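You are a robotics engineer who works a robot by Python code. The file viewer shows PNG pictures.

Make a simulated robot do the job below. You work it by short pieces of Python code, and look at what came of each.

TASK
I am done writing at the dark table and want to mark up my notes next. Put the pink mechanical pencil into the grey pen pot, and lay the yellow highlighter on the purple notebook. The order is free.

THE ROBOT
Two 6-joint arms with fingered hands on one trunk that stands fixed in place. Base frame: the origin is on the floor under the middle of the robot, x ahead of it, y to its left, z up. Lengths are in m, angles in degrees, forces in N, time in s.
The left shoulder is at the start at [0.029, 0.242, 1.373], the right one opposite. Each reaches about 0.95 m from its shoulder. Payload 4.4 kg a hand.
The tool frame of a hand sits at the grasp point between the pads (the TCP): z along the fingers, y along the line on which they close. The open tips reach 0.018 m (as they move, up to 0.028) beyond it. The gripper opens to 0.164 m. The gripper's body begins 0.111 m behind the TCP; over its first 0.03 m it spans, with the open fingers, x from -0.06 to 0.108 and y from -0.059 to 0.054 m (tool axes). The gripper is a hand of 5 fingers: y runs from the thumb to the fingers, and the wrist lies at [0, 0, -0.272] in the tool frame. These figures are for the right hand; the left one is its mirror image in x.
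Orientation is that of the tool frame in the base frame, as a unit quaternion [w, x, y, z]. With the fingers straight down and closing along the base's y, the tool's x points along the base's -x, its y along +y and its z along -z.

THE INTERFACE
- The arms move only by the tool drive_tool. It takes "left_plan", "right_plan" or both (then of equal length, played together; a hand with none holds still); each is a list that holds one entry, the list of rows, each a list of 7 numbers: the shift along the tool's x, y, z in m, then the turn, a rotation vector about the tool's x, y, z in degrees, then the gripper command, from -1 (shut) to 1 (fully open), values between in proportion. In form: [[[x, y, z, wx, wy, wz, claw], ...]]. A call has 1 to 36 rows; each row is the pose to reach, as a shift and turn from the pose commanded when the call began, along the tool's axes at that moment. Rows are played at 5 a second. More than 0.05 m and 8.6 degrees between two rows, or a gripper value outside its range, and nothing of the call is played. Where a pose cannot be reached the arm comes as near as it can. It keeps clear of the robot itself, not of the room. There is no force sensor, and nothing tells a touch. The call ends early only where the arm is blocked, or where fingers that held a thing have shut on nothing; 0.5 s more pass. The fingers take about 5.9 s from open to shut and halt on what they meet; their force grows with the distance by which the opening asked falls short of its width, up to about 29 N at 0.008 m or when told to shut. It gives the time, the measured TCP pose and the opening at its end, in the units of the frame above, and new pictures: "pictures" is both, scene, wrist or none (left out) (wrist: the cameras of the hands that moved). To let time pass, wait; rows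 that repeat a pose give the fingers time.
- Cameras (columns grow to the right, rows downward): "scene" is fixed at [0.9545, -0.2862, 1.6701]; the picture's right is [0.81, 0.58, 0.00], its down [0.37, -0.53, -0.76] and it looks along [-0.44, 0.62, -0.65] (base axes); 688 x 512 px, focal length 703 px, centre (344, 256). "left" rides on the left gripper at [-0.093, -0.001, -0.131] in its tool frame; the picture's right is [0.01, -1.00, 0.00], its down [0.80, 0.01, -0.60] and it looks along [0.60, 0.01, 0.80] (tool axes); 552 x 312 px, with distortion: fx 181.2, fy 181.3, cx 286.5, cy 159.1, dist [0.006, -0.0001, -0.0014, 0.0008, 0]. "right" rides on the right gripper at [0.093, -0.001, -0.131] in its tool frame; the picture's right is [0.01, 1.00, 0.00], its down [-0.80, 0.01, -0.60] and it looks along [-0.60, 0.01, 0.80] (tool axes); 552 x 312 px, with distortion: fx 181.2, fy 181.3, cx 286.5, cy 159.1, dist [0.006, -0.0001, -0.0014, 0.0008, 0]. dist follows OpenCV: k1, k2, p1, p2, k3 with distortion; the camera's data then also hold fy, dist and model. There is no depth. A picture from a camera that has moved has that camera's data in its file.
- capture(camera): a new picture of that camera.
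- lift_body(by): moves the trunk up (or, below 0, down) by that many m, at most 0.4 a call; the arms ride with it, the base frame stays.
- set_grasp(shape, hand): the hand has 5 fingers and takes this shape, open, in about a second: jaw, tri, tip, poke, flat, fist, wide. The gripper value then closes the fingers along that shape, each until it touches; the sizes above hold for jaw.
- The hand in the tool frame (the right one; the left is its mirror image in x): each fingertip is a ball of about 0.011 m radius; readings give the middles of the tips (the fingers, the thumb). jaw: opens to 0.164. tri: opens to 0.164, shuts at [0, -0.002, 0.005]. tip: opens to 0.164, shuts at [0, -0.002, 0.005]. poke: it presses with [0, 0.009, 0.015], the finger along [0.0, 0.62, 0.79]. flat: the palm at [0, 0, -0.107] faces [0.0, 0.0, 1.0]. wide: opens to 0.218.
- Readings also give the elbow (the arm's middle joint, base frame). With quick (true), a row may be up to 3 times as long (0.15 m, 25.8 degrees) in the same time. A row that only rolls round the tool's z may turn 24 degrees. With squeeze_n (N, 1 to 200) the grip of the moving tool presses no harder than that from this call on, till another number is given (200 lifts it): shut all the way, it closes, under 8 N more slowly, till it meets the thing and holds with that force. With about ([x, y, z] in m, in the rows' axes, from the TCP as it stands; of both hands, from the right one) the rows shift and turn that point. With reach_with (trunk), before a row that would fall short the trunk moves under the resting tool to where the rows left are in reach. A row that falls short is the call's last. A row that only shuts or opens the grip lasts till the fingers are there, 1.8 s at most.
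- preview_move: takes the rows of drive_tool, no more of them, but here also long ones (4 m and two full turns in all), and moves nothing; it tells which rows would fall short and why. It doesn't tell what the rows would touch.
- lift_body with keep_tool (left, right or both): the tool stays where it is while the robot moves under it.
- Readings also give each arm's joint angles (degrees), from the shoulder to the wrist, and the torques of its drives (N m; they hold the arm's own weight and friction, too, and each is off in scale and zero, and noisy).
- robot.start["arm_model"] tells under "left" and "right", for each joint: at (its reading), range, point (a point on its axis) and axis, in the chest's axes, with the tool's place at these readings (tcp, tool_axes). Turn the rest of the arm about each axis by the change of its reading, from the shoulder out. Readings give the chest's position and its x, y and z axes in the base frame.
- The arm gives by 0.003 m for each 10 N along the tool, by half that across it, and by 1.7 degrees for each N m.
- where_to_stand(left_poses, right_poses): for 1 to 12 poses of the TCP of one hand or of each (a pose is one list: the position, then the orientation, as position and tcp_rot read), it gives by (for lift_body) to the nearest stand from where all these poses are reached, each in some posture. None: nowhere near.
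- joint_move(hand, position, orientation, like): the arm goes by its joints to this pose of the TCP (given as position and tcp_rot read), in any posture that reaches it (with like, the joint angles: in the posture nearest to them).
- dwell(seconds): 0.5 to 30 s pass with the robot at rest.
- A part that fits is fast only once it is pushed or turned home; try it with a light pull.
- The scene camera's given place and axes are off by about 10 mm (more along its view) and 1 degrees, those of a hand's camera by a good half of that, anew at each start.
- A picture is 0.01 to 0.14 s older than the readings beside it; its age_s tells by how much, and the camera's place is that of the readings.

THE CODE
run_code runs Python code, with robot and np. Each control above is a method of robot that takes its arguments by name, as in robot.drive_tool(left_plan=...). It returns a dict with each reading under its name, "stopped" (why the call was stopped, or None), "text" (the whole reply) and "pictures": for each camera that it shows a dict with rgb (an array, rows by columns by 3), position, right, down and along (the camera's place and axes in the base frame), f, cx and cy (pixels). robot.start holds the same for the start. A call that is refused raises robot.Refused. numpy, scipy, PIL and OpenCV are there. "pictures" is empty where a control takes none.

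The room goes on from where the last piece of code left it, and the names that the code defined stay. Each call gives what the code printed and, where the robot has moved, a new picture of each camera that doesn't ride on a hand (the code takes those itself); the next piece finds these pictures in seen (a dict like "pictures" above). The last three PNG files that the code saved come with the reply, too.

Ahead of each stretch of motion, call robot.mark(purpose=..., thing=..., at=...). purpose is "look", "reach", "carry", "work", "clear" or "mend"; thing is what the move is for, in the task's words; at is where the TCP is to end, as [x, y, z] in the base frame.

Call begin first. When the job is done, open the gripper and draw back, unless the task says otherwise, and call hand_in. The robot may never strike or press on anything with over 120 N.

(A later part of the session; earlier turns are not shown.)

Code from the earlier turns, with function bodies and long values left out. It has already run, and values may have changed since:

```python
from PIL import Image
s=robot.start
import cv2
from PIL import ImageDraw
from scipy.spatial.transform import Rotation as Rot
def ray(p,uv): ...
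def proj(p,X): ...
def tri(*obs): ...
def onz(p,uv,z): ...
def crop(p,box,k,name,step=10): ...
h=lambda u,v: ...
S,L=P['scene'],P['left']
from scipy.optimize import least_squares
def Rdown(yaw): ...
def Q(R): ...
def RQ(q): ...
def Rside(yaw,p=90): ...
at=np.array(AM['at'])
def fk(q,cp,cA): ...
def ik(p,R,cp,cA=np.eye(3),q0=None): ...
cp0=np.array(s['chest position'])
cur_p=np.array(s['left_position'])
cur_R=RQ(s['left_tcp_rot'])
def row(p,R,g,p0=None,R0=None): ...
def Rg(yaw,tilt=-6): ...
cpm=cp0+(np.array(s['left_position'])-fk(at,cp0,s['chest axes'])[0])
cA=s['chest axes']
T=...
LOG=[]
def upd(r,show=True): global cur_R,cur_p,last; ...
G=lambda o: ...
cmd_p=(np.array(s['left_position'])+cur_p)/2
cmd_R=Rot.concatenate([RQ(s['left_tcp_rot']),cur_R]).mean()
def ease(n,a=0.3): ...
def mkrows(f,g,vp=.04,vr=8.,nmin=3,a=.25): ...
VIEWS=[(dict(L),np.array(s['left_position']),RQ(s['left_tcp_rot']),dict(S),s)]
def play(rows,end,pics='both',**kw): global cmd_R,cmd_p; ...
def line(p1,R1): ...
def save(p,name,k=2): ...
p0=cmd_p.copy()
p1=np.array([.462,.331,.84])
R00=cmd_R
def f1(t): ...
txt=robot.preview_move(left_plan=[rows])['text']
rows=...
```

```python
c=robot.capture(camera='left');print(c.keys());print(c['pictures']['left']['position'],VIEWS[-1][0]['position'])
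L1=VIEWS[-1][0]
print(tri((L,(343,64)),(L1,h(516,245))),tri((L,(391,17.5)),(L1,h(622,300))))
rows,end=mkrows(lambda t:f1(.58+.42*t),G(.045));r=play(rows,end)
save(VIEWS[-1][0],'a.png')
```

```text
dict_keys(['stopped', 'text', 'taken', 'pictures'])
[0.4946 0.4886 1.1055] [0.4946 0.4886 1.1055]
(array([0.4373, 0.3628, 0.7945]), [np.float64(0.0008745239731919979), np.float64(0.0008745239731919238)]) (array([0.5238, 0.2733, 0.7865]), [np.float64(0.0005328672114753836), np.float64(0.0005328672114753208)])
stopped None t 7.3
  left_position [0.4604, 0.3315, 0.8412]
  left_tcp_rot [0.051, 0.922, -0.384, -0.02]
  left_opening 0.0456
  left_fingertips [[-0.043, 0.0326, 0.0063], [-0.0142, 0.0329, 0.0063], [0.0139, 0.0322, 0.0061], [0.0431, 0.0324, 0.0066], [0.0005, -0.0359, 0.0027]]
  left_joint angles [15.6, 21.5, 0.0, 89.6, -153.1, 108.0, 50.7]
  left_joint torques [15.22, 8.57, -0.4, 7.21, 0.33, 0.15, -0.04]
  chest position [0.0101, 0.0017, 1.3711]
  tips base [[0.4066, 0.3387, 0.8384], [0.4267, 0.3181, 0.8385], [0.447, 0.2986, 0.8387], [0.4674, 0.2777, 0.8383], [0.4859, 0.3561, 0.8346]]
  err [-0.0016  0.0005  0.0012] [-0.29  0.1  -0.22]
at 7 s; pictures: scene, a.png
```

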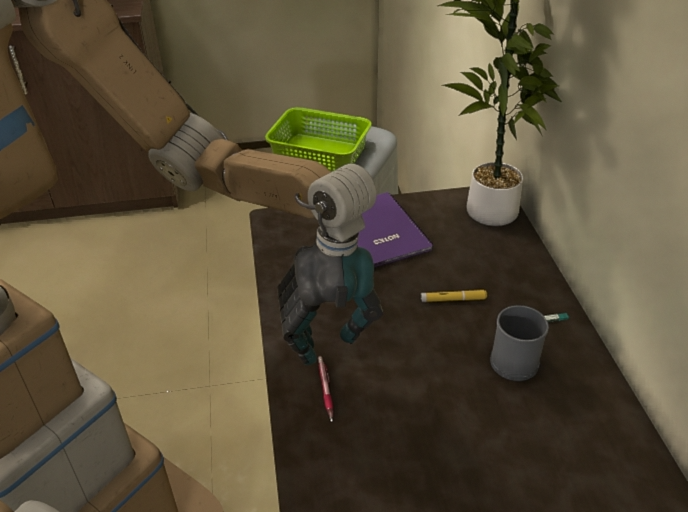

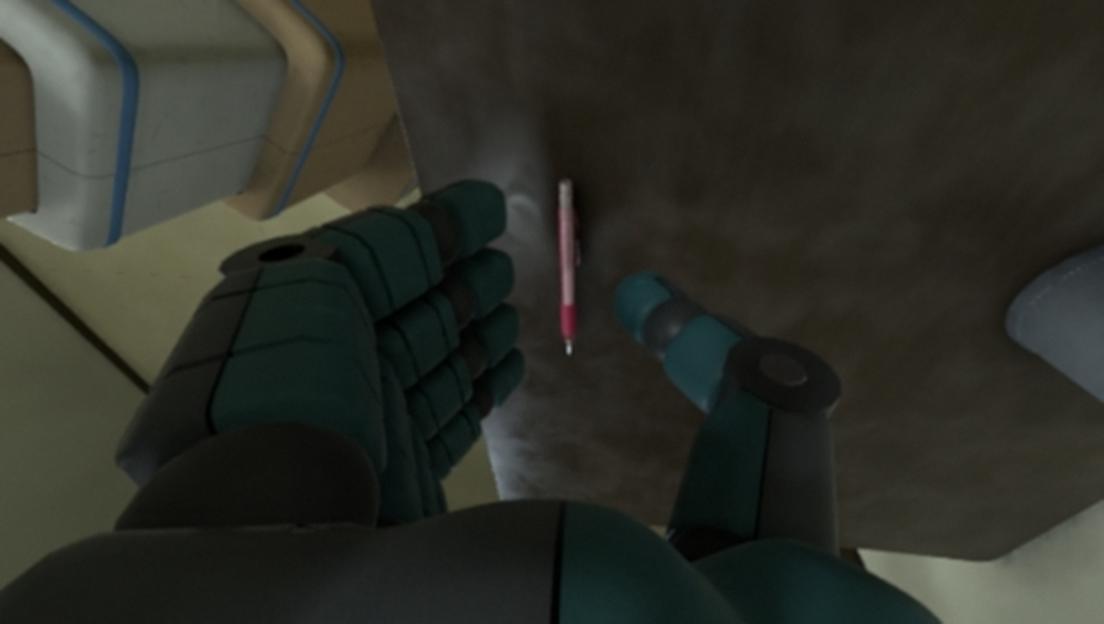

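```python
L2=VIEWS[-1][0]
crop(L2,(255,80,315,190),10,'a.png');crop(L1,(245,110,325,160),12,'b.png');crop(L,(330,5,410,75),12,'c.png')
```

```text
at 7 s; pictures: a.png, b.png, c.png
```

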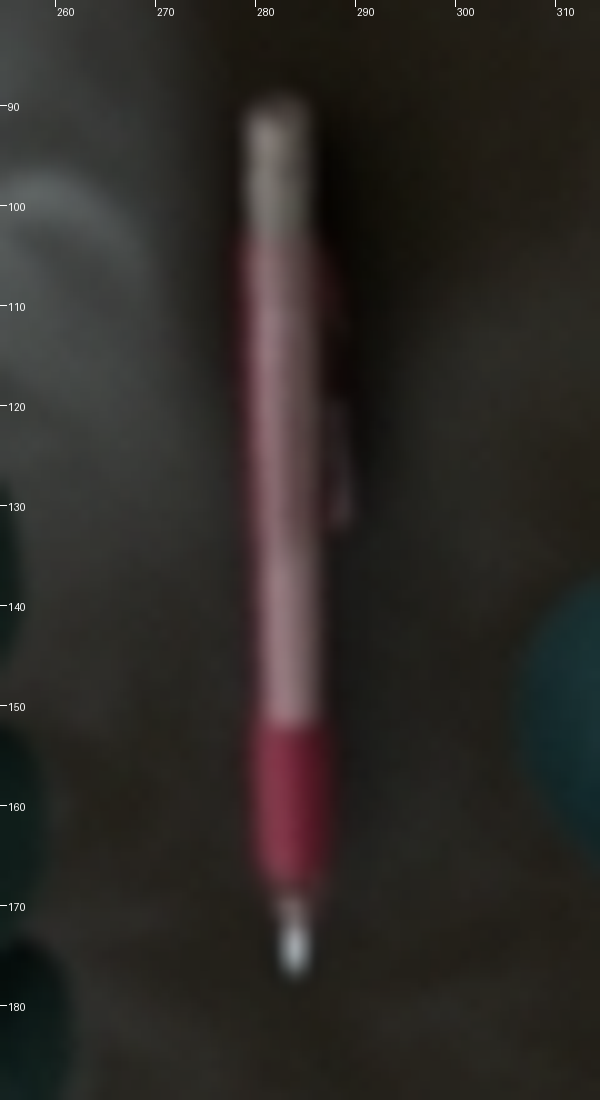

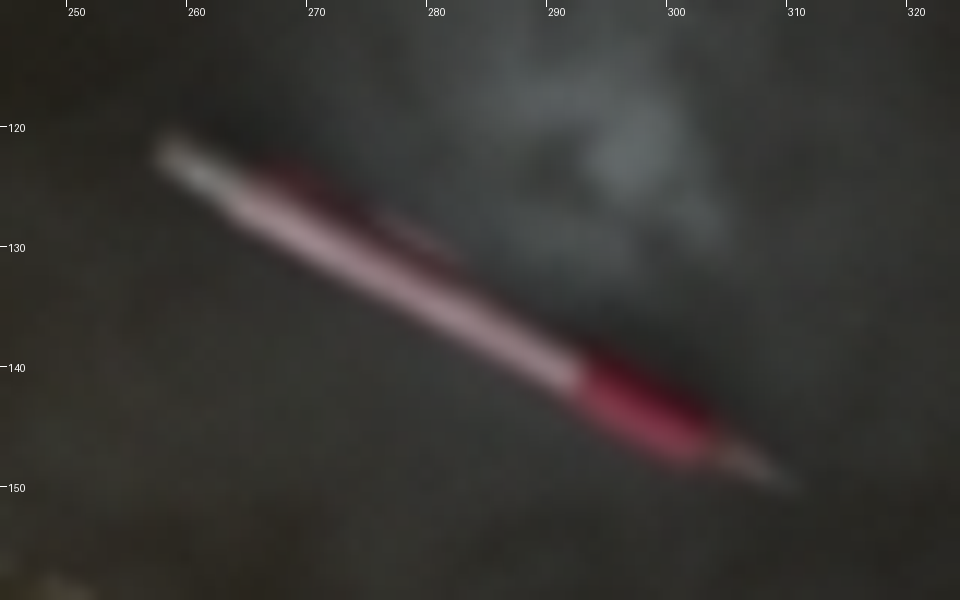

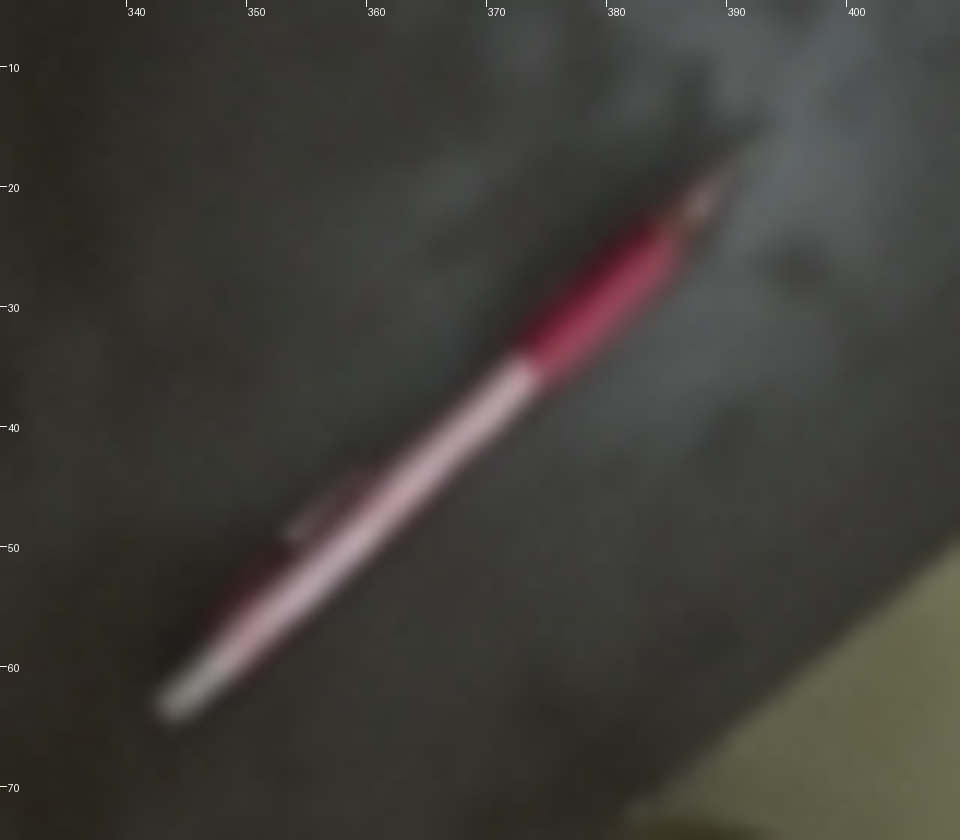

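```python
def adj(p,e):
    M=np.array([p['right'],p['down'],p['along']]).T
    M=Rot.from_matrix(M).as_matrix()
    M2=M@Rot.from_rotvec(e[3:]).as_matrix()
    q=dict(p);q['position']=np.array(p['position'])+M@e[:3];q['right'],q['down'],q['along']=M2.T
    return q
# name: (height above table or None, sigma, {view: uv})
PTS={
'end':(.005,.001,{'S':(319.3,356),0:(342.9,64.1),1:(257.7,121.6),2:(282.2,90.3)}),
'gs':(.009,.002,{'S':(326.4,393.8),0:(373.7,35),1:(292.9,140.8),2:(283.6,152.1)}),
'ge':(.008,.002,{'S':(328.7,408.3),0:(385.3,23.8),1:(303.5,146.3),2:(283.7,168)}),
'tip':(.005,.001,{'S':(331.2,421.3),0:(391.8,17.3),1:(311,150.2),2:(284,177)}),
'hlw':(.009,.003,{'S':(420.5,297),0:(254,33)}),
'nb1':(.012,.004,{'S':h(863,490),0:(201.3,60.3)}),
'nb2':(.012,.004,{'S':h(734,531),0:(254.8,90.3)}),
'nb3':(.012,.004,{'S':h(655,416),0:(228.7,145.3)}),
'nb4':(.012,.004,{'S':h(776,386),0:(184,123.5)}),
}
def edgepts(p,a,b,n=8,w=5):
    g=cv2.GaussianBlur(p['rgb'].astype(np.float32),(0,0),.6)
    a=np.array(a,float);b=np.array(b,float);d=(b-a)/np.linalg.norm(b-a);nn=np.array([-d[1],d[0]]);out=[]
    from scipy.ndimage import map_coordinates
    for t in np.linspace(0,1,n):
        c=a+(b-a)*t;ss=np.arange(-w,w+.01,.1)
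        pr=np.mean([[map_coordinates(g[...,ch],[(c+d*k)[1]+ss*nn[1],(c+d*k)[0]+ss*nn[0]],order=1) for ch in range(3)] for k in range(-4,5)],0)
        gr=np.linalg.norm(np.gradient(pr,axis=1),axis=0);i=gr.argmax();m=(abs(ss-ss[i])<2.5);ww=gr[m]**2
        out.append(c+nn*(ss[m]@ww/ww.sum()))
    return out
EDG={'near':[('S',q) for q in edgepts(S,h(503,460),h(558,1000))]+[(0,q) for q in edgepts(L,h(545,332),h(630,262),4)+edgepts(L,h(800,122),h(925,14),4)]
 +[(1,q) for q in edgepts(L1,h(15,100),h(260,210),6)+edgepts(L1,h(540,334),h(680,397),4)]+[(2,q) for q in edgepts(L2,h(374,20),h(392,95),3)+edgepts(L2,h(489,450),h(496,485),2)],
 'right':[(1,q) for q in edgepts(L1,h(845,337),h(975,237),5)]+[(2,q) for q in edgepts(L2,h(875,550),h(970,560),4)],
 'left':[('S',q) for q in edgepts(S,h(520,418),h(640,405),4)+edgepts(S,h(815,385),h(925,375),4)]+[(0,q) for q in edgepts(L,h(450,303),h(505,339),3)]}
def cam(x,v):
    if v=='S': return adj(S,x[:6])
    return adj(VIEWS[v][0],x[6:12]+x[19+6*v:25+6*v])
EXTRA=[]
def BA(verbose=True):
    nv=len(VIEWS);names=list(PTS);o=19+6*nv
    x0=np.zeros(o+3*len(names));x0[12]=.75;x0[13:19]=[.8,.48,-.77,.8,-.77,-.38]
    for i,n in enumerate(names):
        v,uv=next(iter(PTS[n][2].items()));x0[o+3*i:o+3*i+3]=onz(cam(x0,v),uv,.75+(PTS[n][0] or 0))
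    def res(x):
        C={v:cam(x,v) for v in ['S']+list(range(nv))}
        r=[x[:3]/[.008,.008,.015],x[3:6]/np.radians(.8),x[6:9]/.004,x[9:12]/np.radians(.5)]
        for v in range(nv): r+=[x[19+6*v:22+6*v]/.0009,x[22+6*v:25+6*v]/np.radians(.12)]
        for i,n in enumerate(names):
            X=x[o+3*i:o+3*i+3];hh,sg,ob=PTS[n]
            if hh is not None:r.append([(X[2]-x[12]-hh)/sg])
            for v,uv in ob.items(): r.append((proj(C[v],X)-uv)/.6)
        for k,n in enumerate(EDG):
            a,d=x[13+2*k:15+2*k];N=np.array([np.cos(a),np.sin(a),0]);X0=N*d+[0,0,x[12]-.002];Tn=np.array([-N[1],N[0],0])
            for v,uv in EDG[n]:
                oo,dd=ray(C[v],uv);pn=np.cross(X0-oo,Tn);pn/=np.linalg.norm(pn)
                r.append([dd@pn*C[v]['f']/.7])
        r.append([(x[13]-x[15]-np.pi/2)/.003,(x[13]-x[17]-np.pi/2)/.003])
        for fn in EXTRA:r.append(fn(x,C))
        return np.concatenate(r)
    sol=least_squares(res,x0,x_scale=.01,loss='soft_l1',f_scale=2)
    x=sol.x;sd=np.sqrt(np.diag(np.linalg.inv(sol.jac.T@sol.jac)))
    W={n:x[o+3*i:o+3*i+3] for i,n in enumerate(names)}
    if verbose:
        print('cost',sol.cost,len(sol.fun)-len(x));print('scene',x[:3],np.degrees(x[3:6]));print('hand',x[6:9],np.degrees(x[9:12]),sd[6:9]);print('table',x[12],sd[12],x[13:19])
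        for i,n in enumerate(names):
            if not n.startswith('_'):print(n,W[n],sd[o+3*i:o+3*i+3])
    return x,W
x,W=BA()
for i in range(3):
    sp=VIEWS[i][3];r_=VIEWS[i][4];tips=VIEWS[i][2].apply(r_['left_fingertips'])+VIEWS[i][1]
    c=adj(sp,x[:6]);uv=np.array([proj(c,t) for t in tips]);box=(int(uv[:,0].min()-25),int(uv[:,1].min()-25),int(uv[:,0].max()+25),int(uv[:,1].max()+25))
    nm='abc'[i]+'.png';sp2=dict(sp);sp2['rgb']=(255*(sp['rgb']/255.)**.6).astype(np.uint8);crop(sp2,box,8,nm);im=Image.open(nm);d=ImageDraw.Draw(im)
    for q,t in zip(uv,tips):
        rr=.011*c['f']/((t-c['position'])@c['along'])*8;cx,cy=(q-box[:2]+.5)*8;d.ellipse([cx-rr,cy-rr,cx+rr,cy+rr],outline='red')
    im.save(nm)
```

```text
cost 18.468600195339388 80
scene [-0.0036 -0.0049 -0.0027] [-0.1786 -0.5289  0.4374]
hand [ 0.0021  0.0009 -0.001 ] [-0.0026  0.487  -0.0664] [0.002  0.0026 0.0032]
table 0.749067193293476 0.005329959983323304 [ 0.7835  0.454  -0.7875  0.5031 -0.7872 -0.3974]
end [0.4323 0.3451 0.754 ] [0.0013 0.0017 0.0054]
gs [0.4939 0.2839 0.7576] [0.0015 0.002  0.0053]
ge [0.5147 0.2627 0.7575] [0.0017 0.0021 0.0053]
tip [0.5294 0.2474 0.7538] [0.0018 0.0023 0.0053]
hlw [0.5013 0.5695 0.757 ] [0.0019 0.0019 0.0057]
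nb1 [0.4445 0.7088 0.7627] [0.0026 0.0029 0.006 ]
nb2 [0.3707 0.582  0.7619] [0.0023 0.0023 0.0058]
nb3 [0.192  0.6909 0.7616] [0.0038 0.0038 0.0062]
nb4 [0.2705 0.8143 0.7609] [0.0038 0.0044 0.0063]
at 7 s; pictures: a.png, b.png, c.png
```

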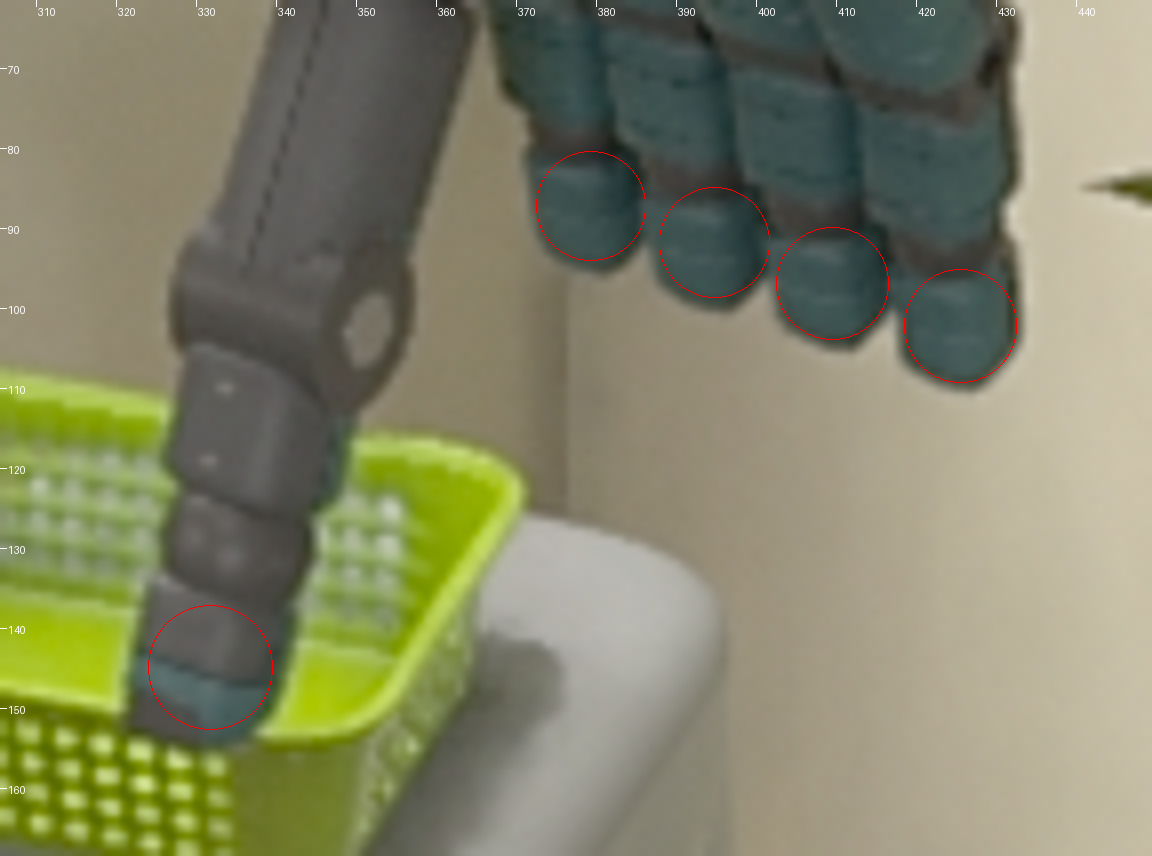

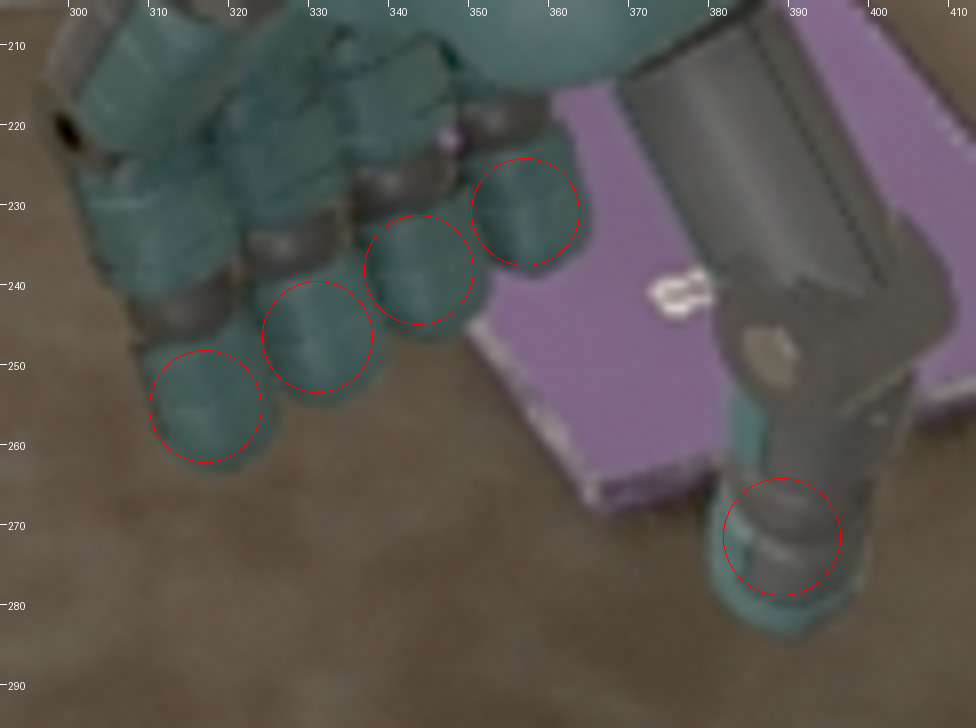

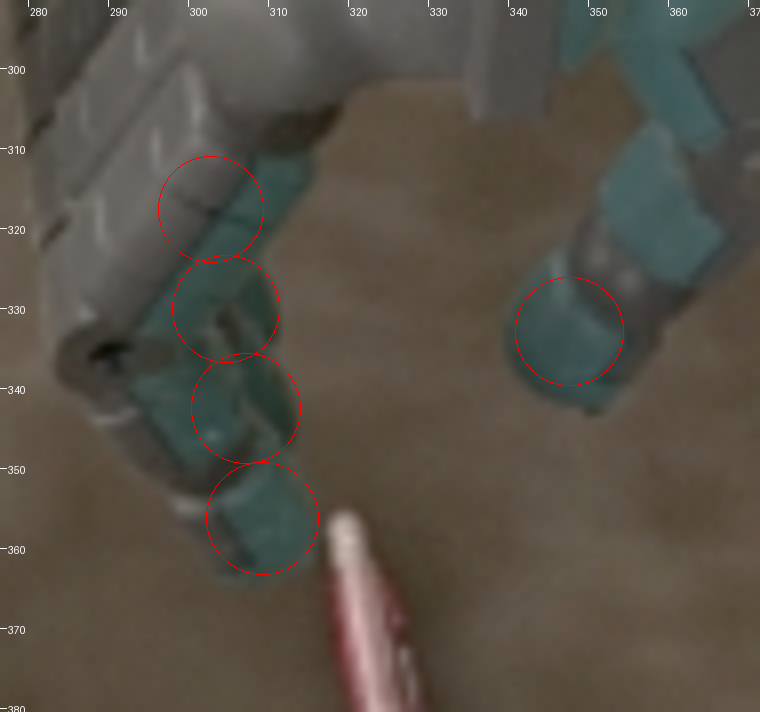

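```python
def bright(p,g=.6):
    q=dict(p);q['rgb']=(255*(p['rgb']/255.)**g).astype(np.uint8);return q
def ball(c,X,r):
    d=X-c['position'];D=np.linalg.norm(d);d/=D;a=np.cross(d,[.3,.5,.8]);a/=np.linalg.norm(a);b=np.cross(d,a)
    return [X+r*(a*np.cos(t)+b*np.sin(t)) for t in np.linspace(0,2*np.pi,40)]
def overlay(c,curves,box,k,nm,g=.6,step=10):
    crop(bright(c,g),box,k,nm,step);im=Image.open(nm);d=ImageDraw.Draw(im)
    for cv in curves: d.line([tuple((proj(c,X)-box[:2]+.5)*k) for X in cv],fill='red')
    im.save(nm)
RAD=[.011]*4+[.014]
for i,nm in((0,'a.png'),(2,'b.png')):
    c=cam(x,i);tips=VIEWS[i][2].apply(VIEWS[i][4]['left_fingertips'])+VIEWS[i][1]
    c=adj(VIEWS[i][0],x[6:12])
    overlay(c,[ball(c,t,r_) for t,r_ in zip(tips,RAD)],(120,75,430,215) if i==0 else (200,75,370,215),4 if i==0 else 7,nm)
Sc=cam(x,'S');zt=x[12]
cb=lambda u,v:(400+u/7-.5,270+v/7-.5)
rim=[cb(*q) for q in[(679,355),(690,312),(740,265),(830,246),(920,263),(1000,315),(1041,400),(1020,455),(960,490),(890,498),(800,482),(720,438),(688,395)]]
base=[cb(*q) for q in[(631,630),(645,683),(700,740),(760,768),(830,778),(900,765),(955,725),(978,672)]]
def rs(y):
    return np.r_[[np.linalg.norm(onz(Sc,q,zt+y[2])[:2]-y[:2])-y[3] for q in rim],[np.linalg.norm(onz(Sc,q,zt+.002)[:2]-y[:2])-y[4] for q in base]]
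so=least_squares(rs,[.72,.53,.1,.04,.04]);POT=so.x;print(POT,so.fun)
circ=lambda c,r,z:[np.array([c[0]+r*np.cos(t),c[1]+r*np.sin(t),z]) for t in np.linspace(0,2*np.pi,60)]
overlay(cam(x,2),[circ(POT,POT[4],zt+.002)],(470,100,552,220),8,'c.png')
```

```text
[0.7123 0.5286 0.098  0.0411 0.0418] [ 0.0003 -0.0001  0.0001  0.0001 -0.0001 -0.0007  0.0001  0.0005 -0.0001
 -0.0009 -0.0006  0.0007  0.0007 -0.0009 -0.0002  0.0002  0.0003  0.0001
 -0.0001 -0.0002  0.0009]
at 7 s; pictures: a.png, b.png, c.png
```

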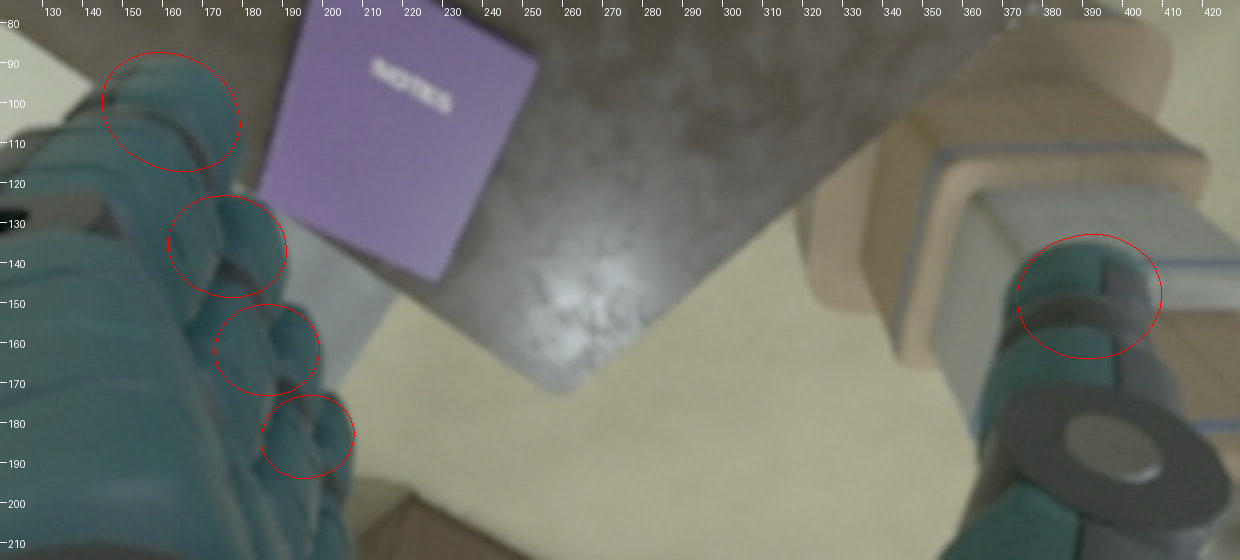

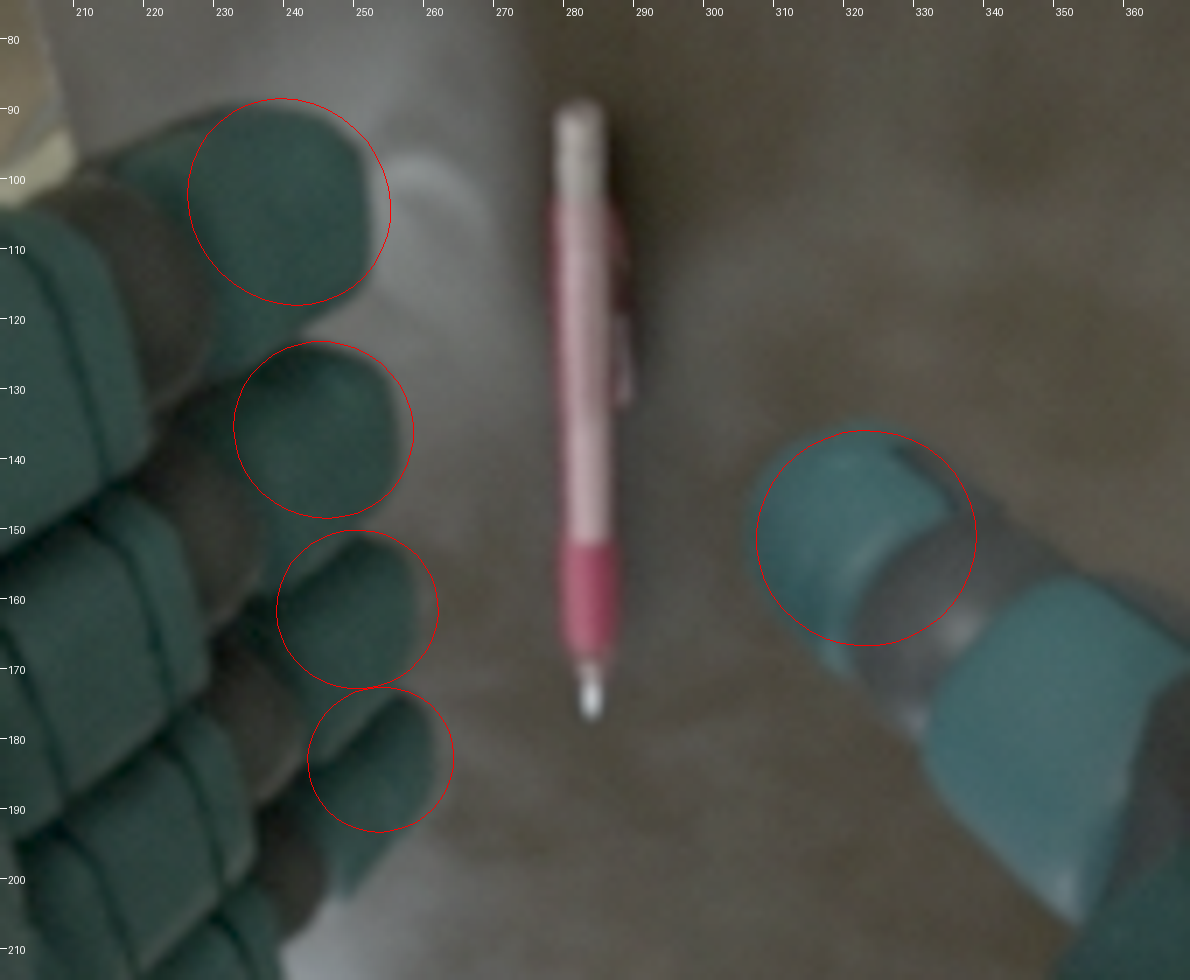

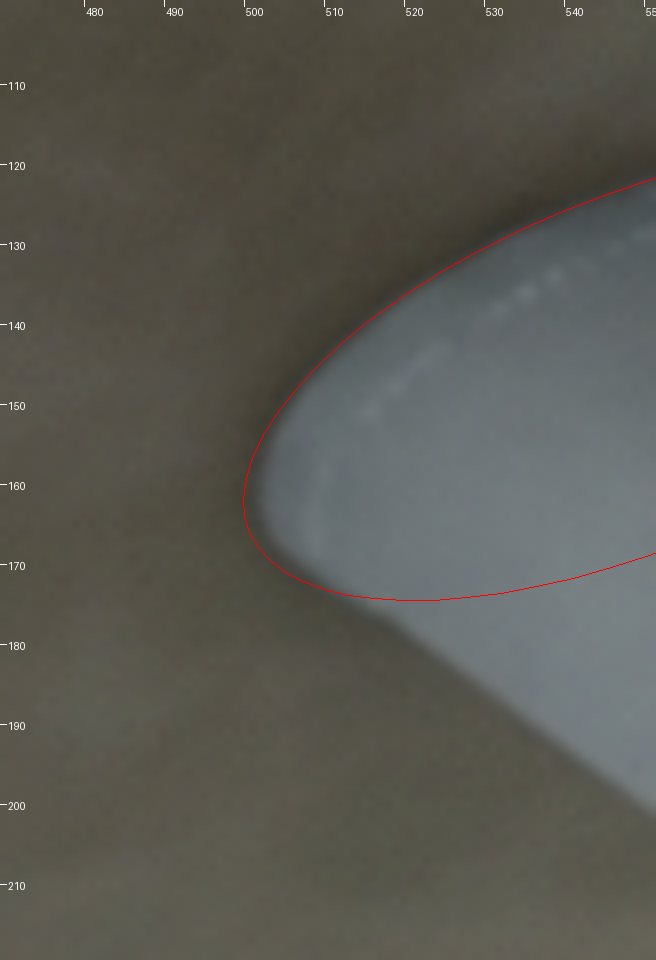

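```python
def ex_pot(x,C):
    z=x[12]+.002;B=np.array([onz(C['S'],q,z)[:2] for q in base])
    A=np.c_[2*B,np.ones(len(B))];sl=np.linalg.lstsq(A,(B**2).sum(1),rcond=None)[0];c=sl[:2];rr=np.sqrt(sl[2]+c@c)
    return np.array([(np.linalg.norm(onz(C[2],q,z)[:2]-c)-rr)/.002 for q in[(502.3,161),(505,150.3),(520,136.5),(540,126)]])
def ex_tips(x,C):
    r=[]
    T0=np.array([[-.043,.093,.007],[-.0143,.093,.007],[.0143,.093,.007],[.043,.093,.007]])
    for i,y,ob in((0,.093,(402.3,95.2)),(1,.056,(337.9,243.4))):
        T0[:,1]=y;tp=VIEWS[i][2].apply(T0)+VIEWS[i][1]
        r+=list((np.mean([proj(C['S'],t) for t in tp],0)-ob)/1.)
    c=adj(VIEWS[0][0],x[6:12])
    for t,ob in(([-.043,.093,.007],(161.3,102.3)),([.043,.093,.007],(196.3,182.5)),([0,-.0965,.0035],(390,149.5))):
        r+=list((proj(c,VIEWS[0][2].apply(t)+VIEWS[0][1])-ob)/1.5)
    return np.array(r)
EXTRA=[ex_pot,ex_tips]
x,W=BA()
u=W['tip']-W['end'];u[2]=0;PL=np.linalg.norm(u);u/=PL;yawp=np.degrees(np.arctan2(-u[1],-u[0]));print(PL,yawp)
Rp=Rg(yawp,0);gp=W['end']+u*.031+Rp.apply([0,-.001,0]);gp[2]=x[12]+.018+.006
off=np.array([-.002,0,.001])
print(gp)
robot.mark(purpose='reach',thing='pink mechanical pencil',at=[float(gp[0]),float(gp[1]),0.768])
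rows,end=mkrows(line(gp-off,Rp),G(.032),vp=.018);r=play(rows,end)
L3=VIEWS[-1][0];crop(bright(L3),(220,75,350,225),7,'a.png');crop(bright(VIEWS[-1][3]),(270,310,390,430),8,'b.png')
```

```text
cost 19.539576036594745 94
scene [-0.0034 -0.0066 -0.0021] [-0.235  -0.5317  0.4082]
hand [ 0.0027  0.0009 -0.0008] [ 0.0189  0.4449 -0.0866] [0.0012 0.001  0.001 ]
table 0.7492058635281608 0.0023169813718352094 [ 0.7838  0.4543 -0.7872  0.5023 -0.7869 -0.397 ]
end [0.4325 0.3454 0.7543] [0.001  0.0011 0.0025]
gs [0.494  0.2844 0.758 ] [0.0011 0.0014 0.0024]
ge [0.5147 0.2632 0.7579] [0.0012 0.0015 0.0024]
tip [0.5294 0.248  0.754 ] [0.0013 0.0016 0.0024]
hlw [0.5014 0.5696 0.7575] [0.0015 0.0017 0.0029]
nb1 [0.4445 0.7088 0.7632] [0.0021 0.0027 0.0035]
nb2 [0.3709 0.582  0.7623] [0.0019 0.0021 0.0033]
nb3 [0.1921 0.691  0.7617] [0.0034 0.0032 0.0038]
nb4 [0.2705 0.8143 0.761 ] [0.0033 0.0039 0.004 ]
0.1373803209041952 134.84703285367846
[0.4551 0.3241 0.7732]
stopped None t 8.9
  left_position [0.4551, 0.3251, 0.7737]
  left_tcp_rot [0.005, 0.922, -0.386, 0.0]
  left_opening 0.0313
  left_fingertips [[-0.0428, 0.0267, 0.0061], [-0.0143, 0.0268, 0.0062], [0.0133, 0.0267, 0.0055], [0.0425, 0.028, 0.0059], [0.0005, -0.0301, 0.0032]]
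  left_joint angles [11.1, 15.3, 0.0, 85.9, -164.2, 96.1, 46.9]
  left_joint torques [13.66, 7.14, -0.56, 7.95, 0.15, 0.01, 0.06]
  chest position [0.0097, 0.0014, 1.3711]
  tips base [[0.406, 0.3368, 0.7677], [0.4259, 0.3164, 0.7677], [0.4454, 0.2968, 0.7685], [0.465, 0.2751, 0.7682], [0.4769, 0.3458, 0.7702]]
  err [-0.002   0.001   0.0015] [-0.53  0.22 -0.28]
at 9 s; pictures: scene, a.png, b.png
```

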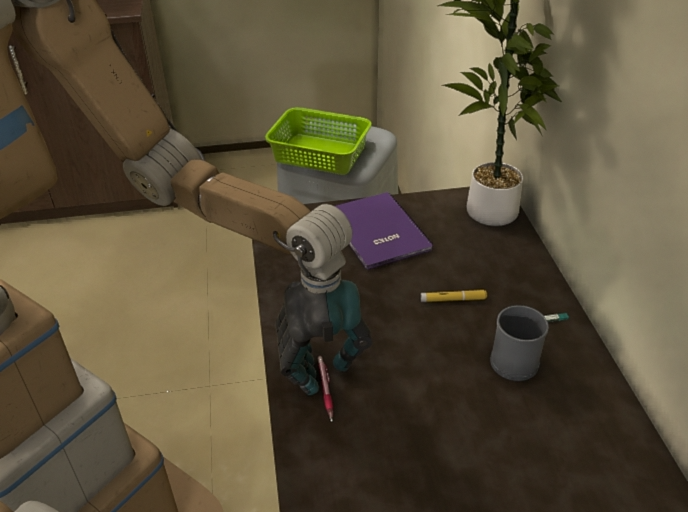

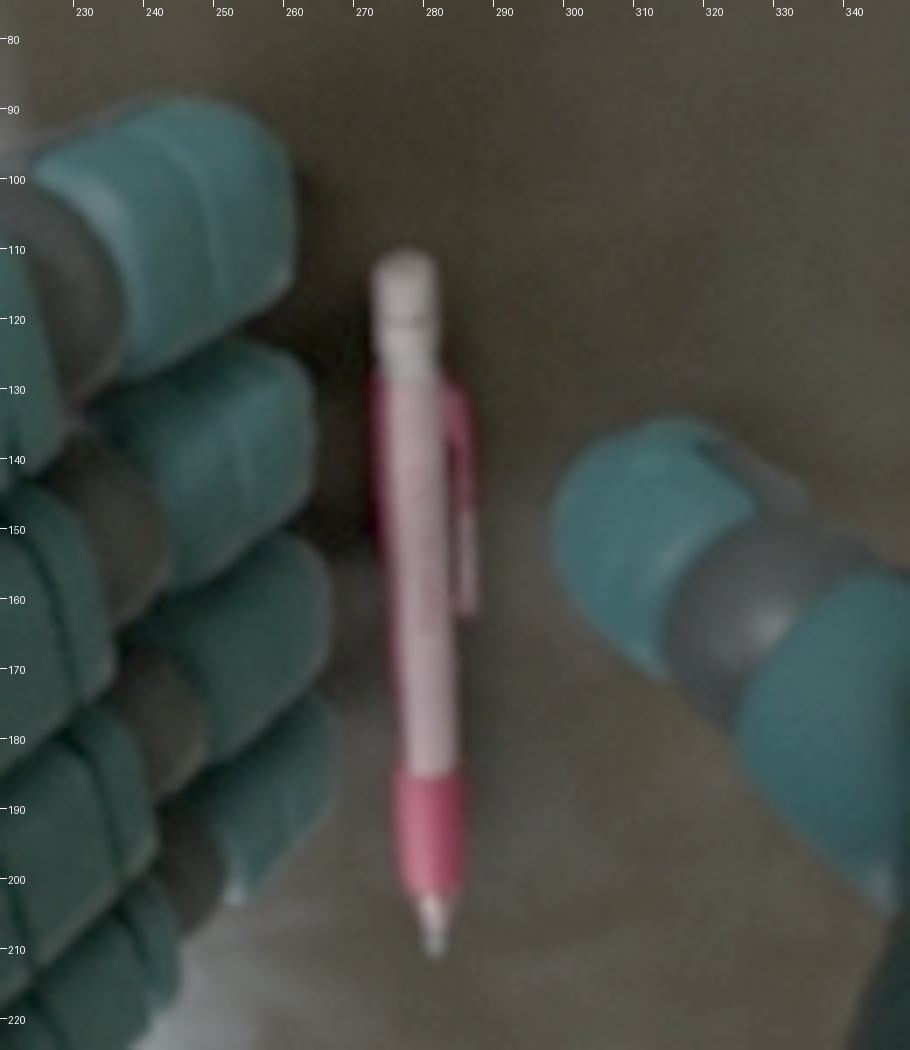

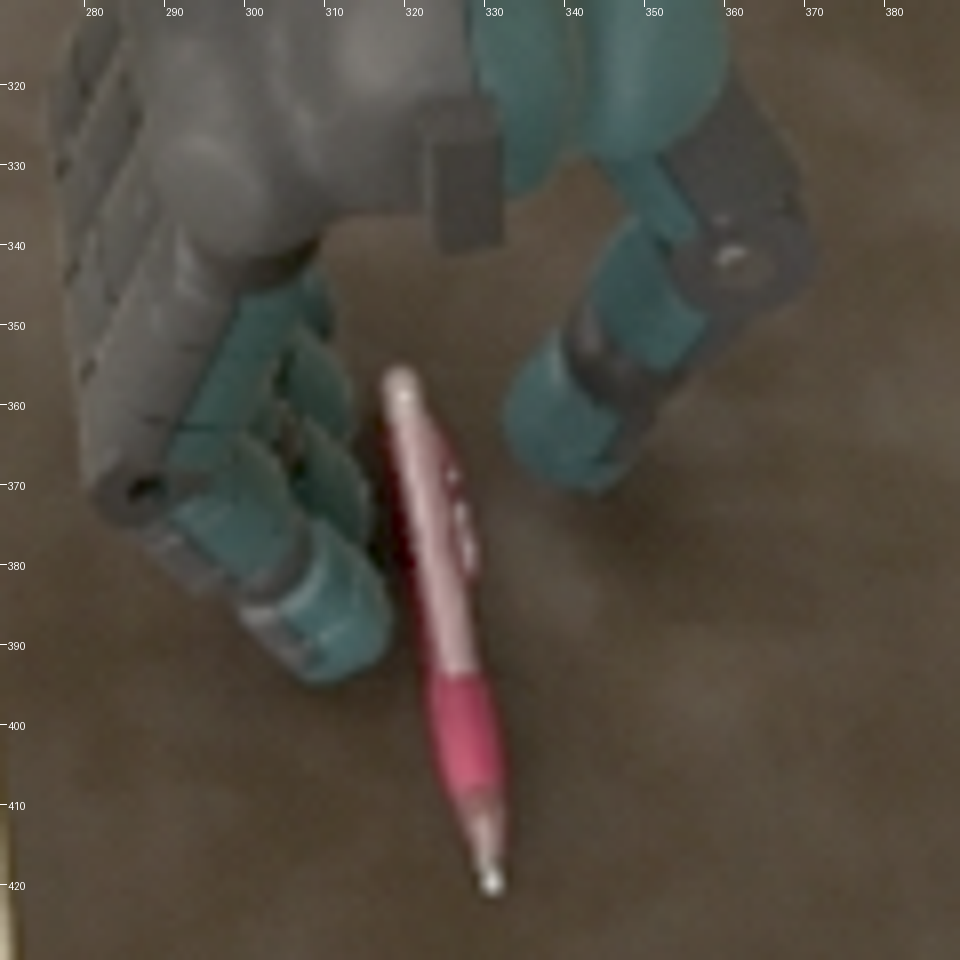

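```python
for n,uv in(('end',(277.3,111.5)),('gs',(280.8,185.2)),('ge',(281.1,202.3)),('tip',(281.7,211))): PTS[n][2][3]=uv
x,W=BA()
def intool(X,v):
    c0=adj(VIEWS[v][0],x[6:12]);c=cam(x,v);M=np.array([c['right'],c['down'],c['along']]);M0=np.array([c0['right'],c0['down'],c0['along']])
    Xw=c0['position']+M0.T@(M@(X-c['position']));return VIEWS[v][2].inv().apply(Xw-VIEWS[v][1])
for n in('end','gs','ge','tip'):print(n,intool(W[n],3))
print(robot.preview_move(left_plan=[[row(cmd_p+[0,0,-.007],Rg(yawp,-1.5),G(.03),cmd_p,cmd_R)]])['text'])
```

```text
cost 20.406936095822545 102
scene [-0.0038 -0.0065 -0.0017] [-0.2282 -0.512   0.4321]
hand [ 0.0027  0.001  -0.0007] [ 0.0529  0.4142 -0.0584] [0.0011 0.001  0.001 ]
table 0.7491991748541814 0.0019788626133589726 [ 0.7833  0.4544 -0.7877  0.5013 -0.7874 -0.3975]
end [0.4322 0.3457 0.7541] [0.0008 0.001  0.0021]
gs [0.4937 0.2846 0.7578] [0.0011 0.0012 0.002 ]
ge [0.5144 0.2632 0.7578] [0.0012 0.0013 0.002 ]
tip [0.5293 0.248  0.7543] [0.0013 0.0014 0.002 ]
hlw [0.5013 0.5697 0.7575] [0.0015 0.0017 0.0027]
nb1 [0.4445 0.7089 0.7631] [0.0021 0.0026 0.0033]
nb2 [0.3708 0.5822 0.7623] [0.0019 0.002  0.0031]
nb3 [0.1921 0.6912 0.7617] [0.0032 0.0031 0.0036]
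nb4 [0.2706 0.8146 0.7609] [0.0032 0.0037 0.0038]
end [-0.0313  0.0018  0.0194]
gs [0.0554 0.0008 0.016 ]
ge [0.0852 0.001  0.0162]
tip [0.1065 0.0011 0.0198]
every row is in reach
left fingertips at the last pose, as now bent (base frame): [[0.405, 0.335, 0.762], [0.426, 0.314, 0.762], [0.446, 0.294, 0.762], [0.466, 0.274, 0.762], [0.476, 0.344, 0.763]]
at 9 s; pictures: scene
```

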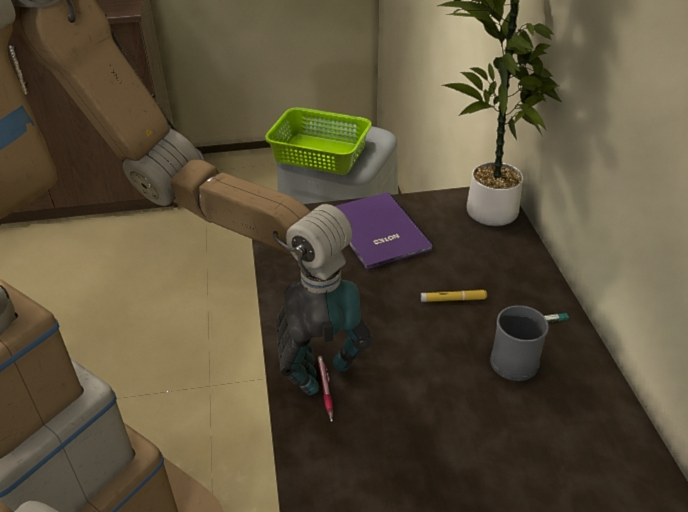

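```python
rows,end=mkrows(line(cmd_p+[0,0,-.0072],Rg(yawp,-1.0)),G(.024),nmin=3)
rows+= [rows[-1][:6]+[-1.]]*2
r=play(rows,end,squeeze_n=7)
crop(bright(VIEWS[-1][0]),(220,75,350,225),7,'a.png');crop(bright(VIEWS[-1][3]),(270,310,390,430),8,'b.png')
```

```text
stopped None t 10.2
  left_position [0.4578, 0.3256, 0.7697]
  left_tcp_rot [0.006, 0.922, -0.386, -0.001]
  left_opening 0.0267
  left_fingertips [[-0.043, 0.0229, 0.0058], [-0.0137, 0.0229, 0.0057], [0.014, 0.0227, 0.0063], [0.043, 0.0226, 0.0054], [0.0006, -0.0219, 0.0011]]
  left_joint angles [11.4, 15.1, 0.0, 84.7, -164.4, 95.5, 46.7]
  left_joint torques [11.13, 5.23, -0.44, 6.45, 0.55, 0.31, 0.02]
  chest position [0.0089, 0.0016, 1.3705]
  tips base [[0.4113, 0.3401, 0.7641], [0.4318, 0.3192, 0.7642], [0.4514, 0.2996, 0.7637], [0.4718, 0.2791, 0.7647], [0.4738, 0.3405, 0.7683]]
  err [0.0007 0.0015 0.0047] [ 0.11 -0.34 -0.28]
at 10 s; pictures: scene, a.png, b.png
```

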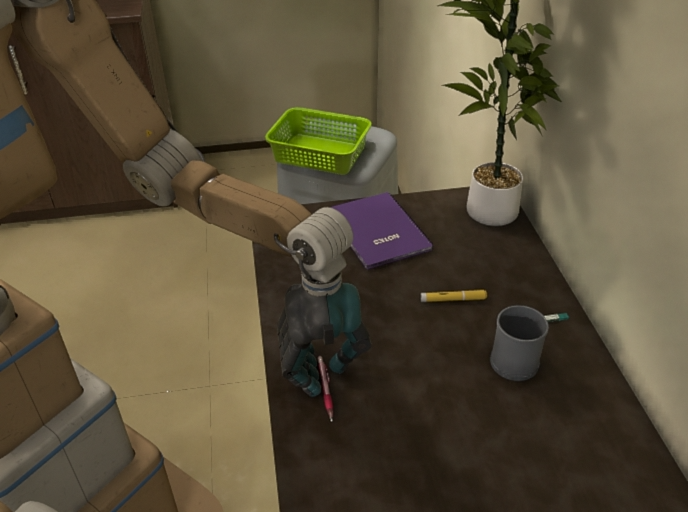

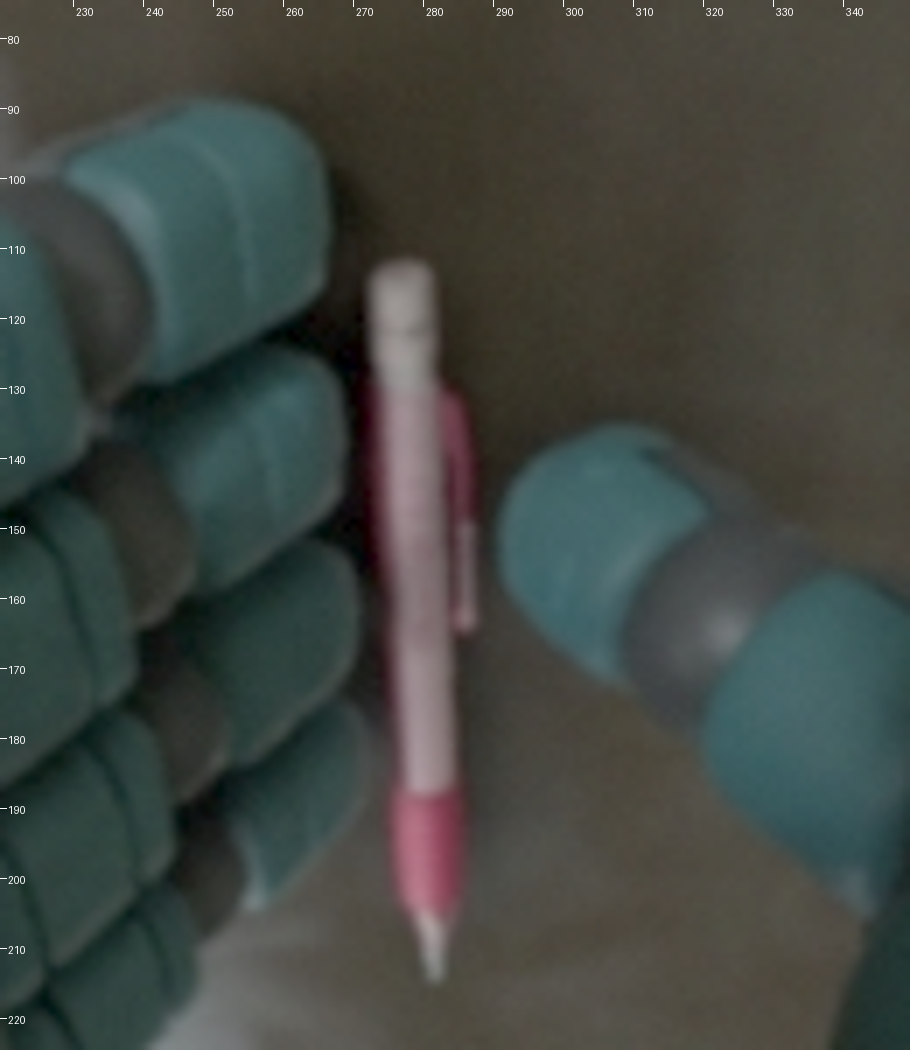

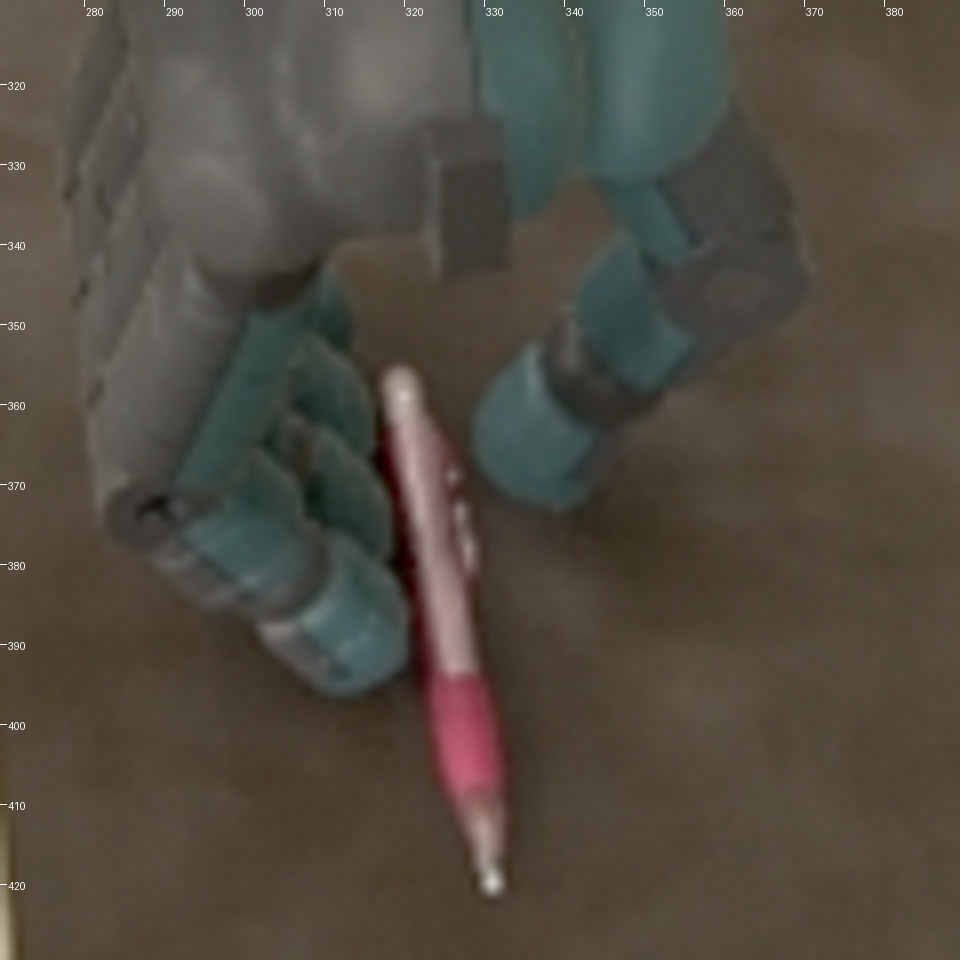

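```python
print(last['text'])
c=robot.capture(camera='left');print(c['text'],c['pictures']['left']['position'],VIEWS[-1][0]['position'])
crop(bright(c['pictures']['left']),(220,75,350,225),7,'a.png')
print(robot.preview_move(left_plan=[[[0,0,0,0,0,0,-1]]])['text'])
```

```text
time_s: 10.2
left_position: [0.4578, 0.3256, 0.7697]
left_tcp_rot: [0.006, 0.922, -0.386, -0.001]
left_opening: 0.0267
left_shape: tri
left_fingertips: [[-0.043, 0.0229, 0.0058], [-0.0137, 0.0229, 0.0057], [0.014, 0.0227, 0.0063], [0.043, 0.0226, 0.0054], [0.0006, -0.0219, 0.0011]]
left_joint angles: [11.4, 15.1, 0.0, 84.7, -164.4, 95.5, 46.7]
left_joint torques: [11.13, 5.23, -0.44, 6.45, 0.55, 0.31, 0.02]
left_elbow: [0.1229, 0.3283, 1.0416]
right_position: [0.6612, -0.2412, 0.96]
right_tcp_rot: [-0.001, -0.001, 1.0, -0.001]
right_opening: 0.1639
right_shape: jaw
right_fingertips: [[0.0432, 0.0936, 0.0076], [0.0132, 0.093, 0.0075], [-0.0142, 0.0937, 0.0073], [-0.0433, 0.0925, 0.0075], [-0.0001, -0.0965, 0.0042]]
right_joint angles: [51.7, 13.2, 0.0, 54.3, 15.0, -104.2, -82.9]
right_joint torques: [35.73, 6.81, 0.74, 11.93, 0.37, -0.25, -0.33]
right_elbow: [0.3347, -0.2737, 1.1837]
left joints allow a turn about the tool's z of: [210.0, -120.0]
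trunk travel left (down, up): [-0.623, 0.118]
chest position: [0.0089, 0.0016, 1.3705]
chest axes: [[1.0, 0.0, -0.0093], [0.0, 1.0, -0.0005], [0.0093, 0.0005, 1.0]]
taken [0.3926 0.3941 0.8998] [0.3926 0.3941 0.8998]
every row is in reach
left fingertips at the last pose, as now bent (base frame): [[0.408, 0.338, 0.761], [0.429, 0.317, 0.761], [0.448, 0.297, 0.761], [0.469, 0.277, 0.761], [0.471, 0.339, 0.766]]
at 10 s; pictures: scene, a.png
```

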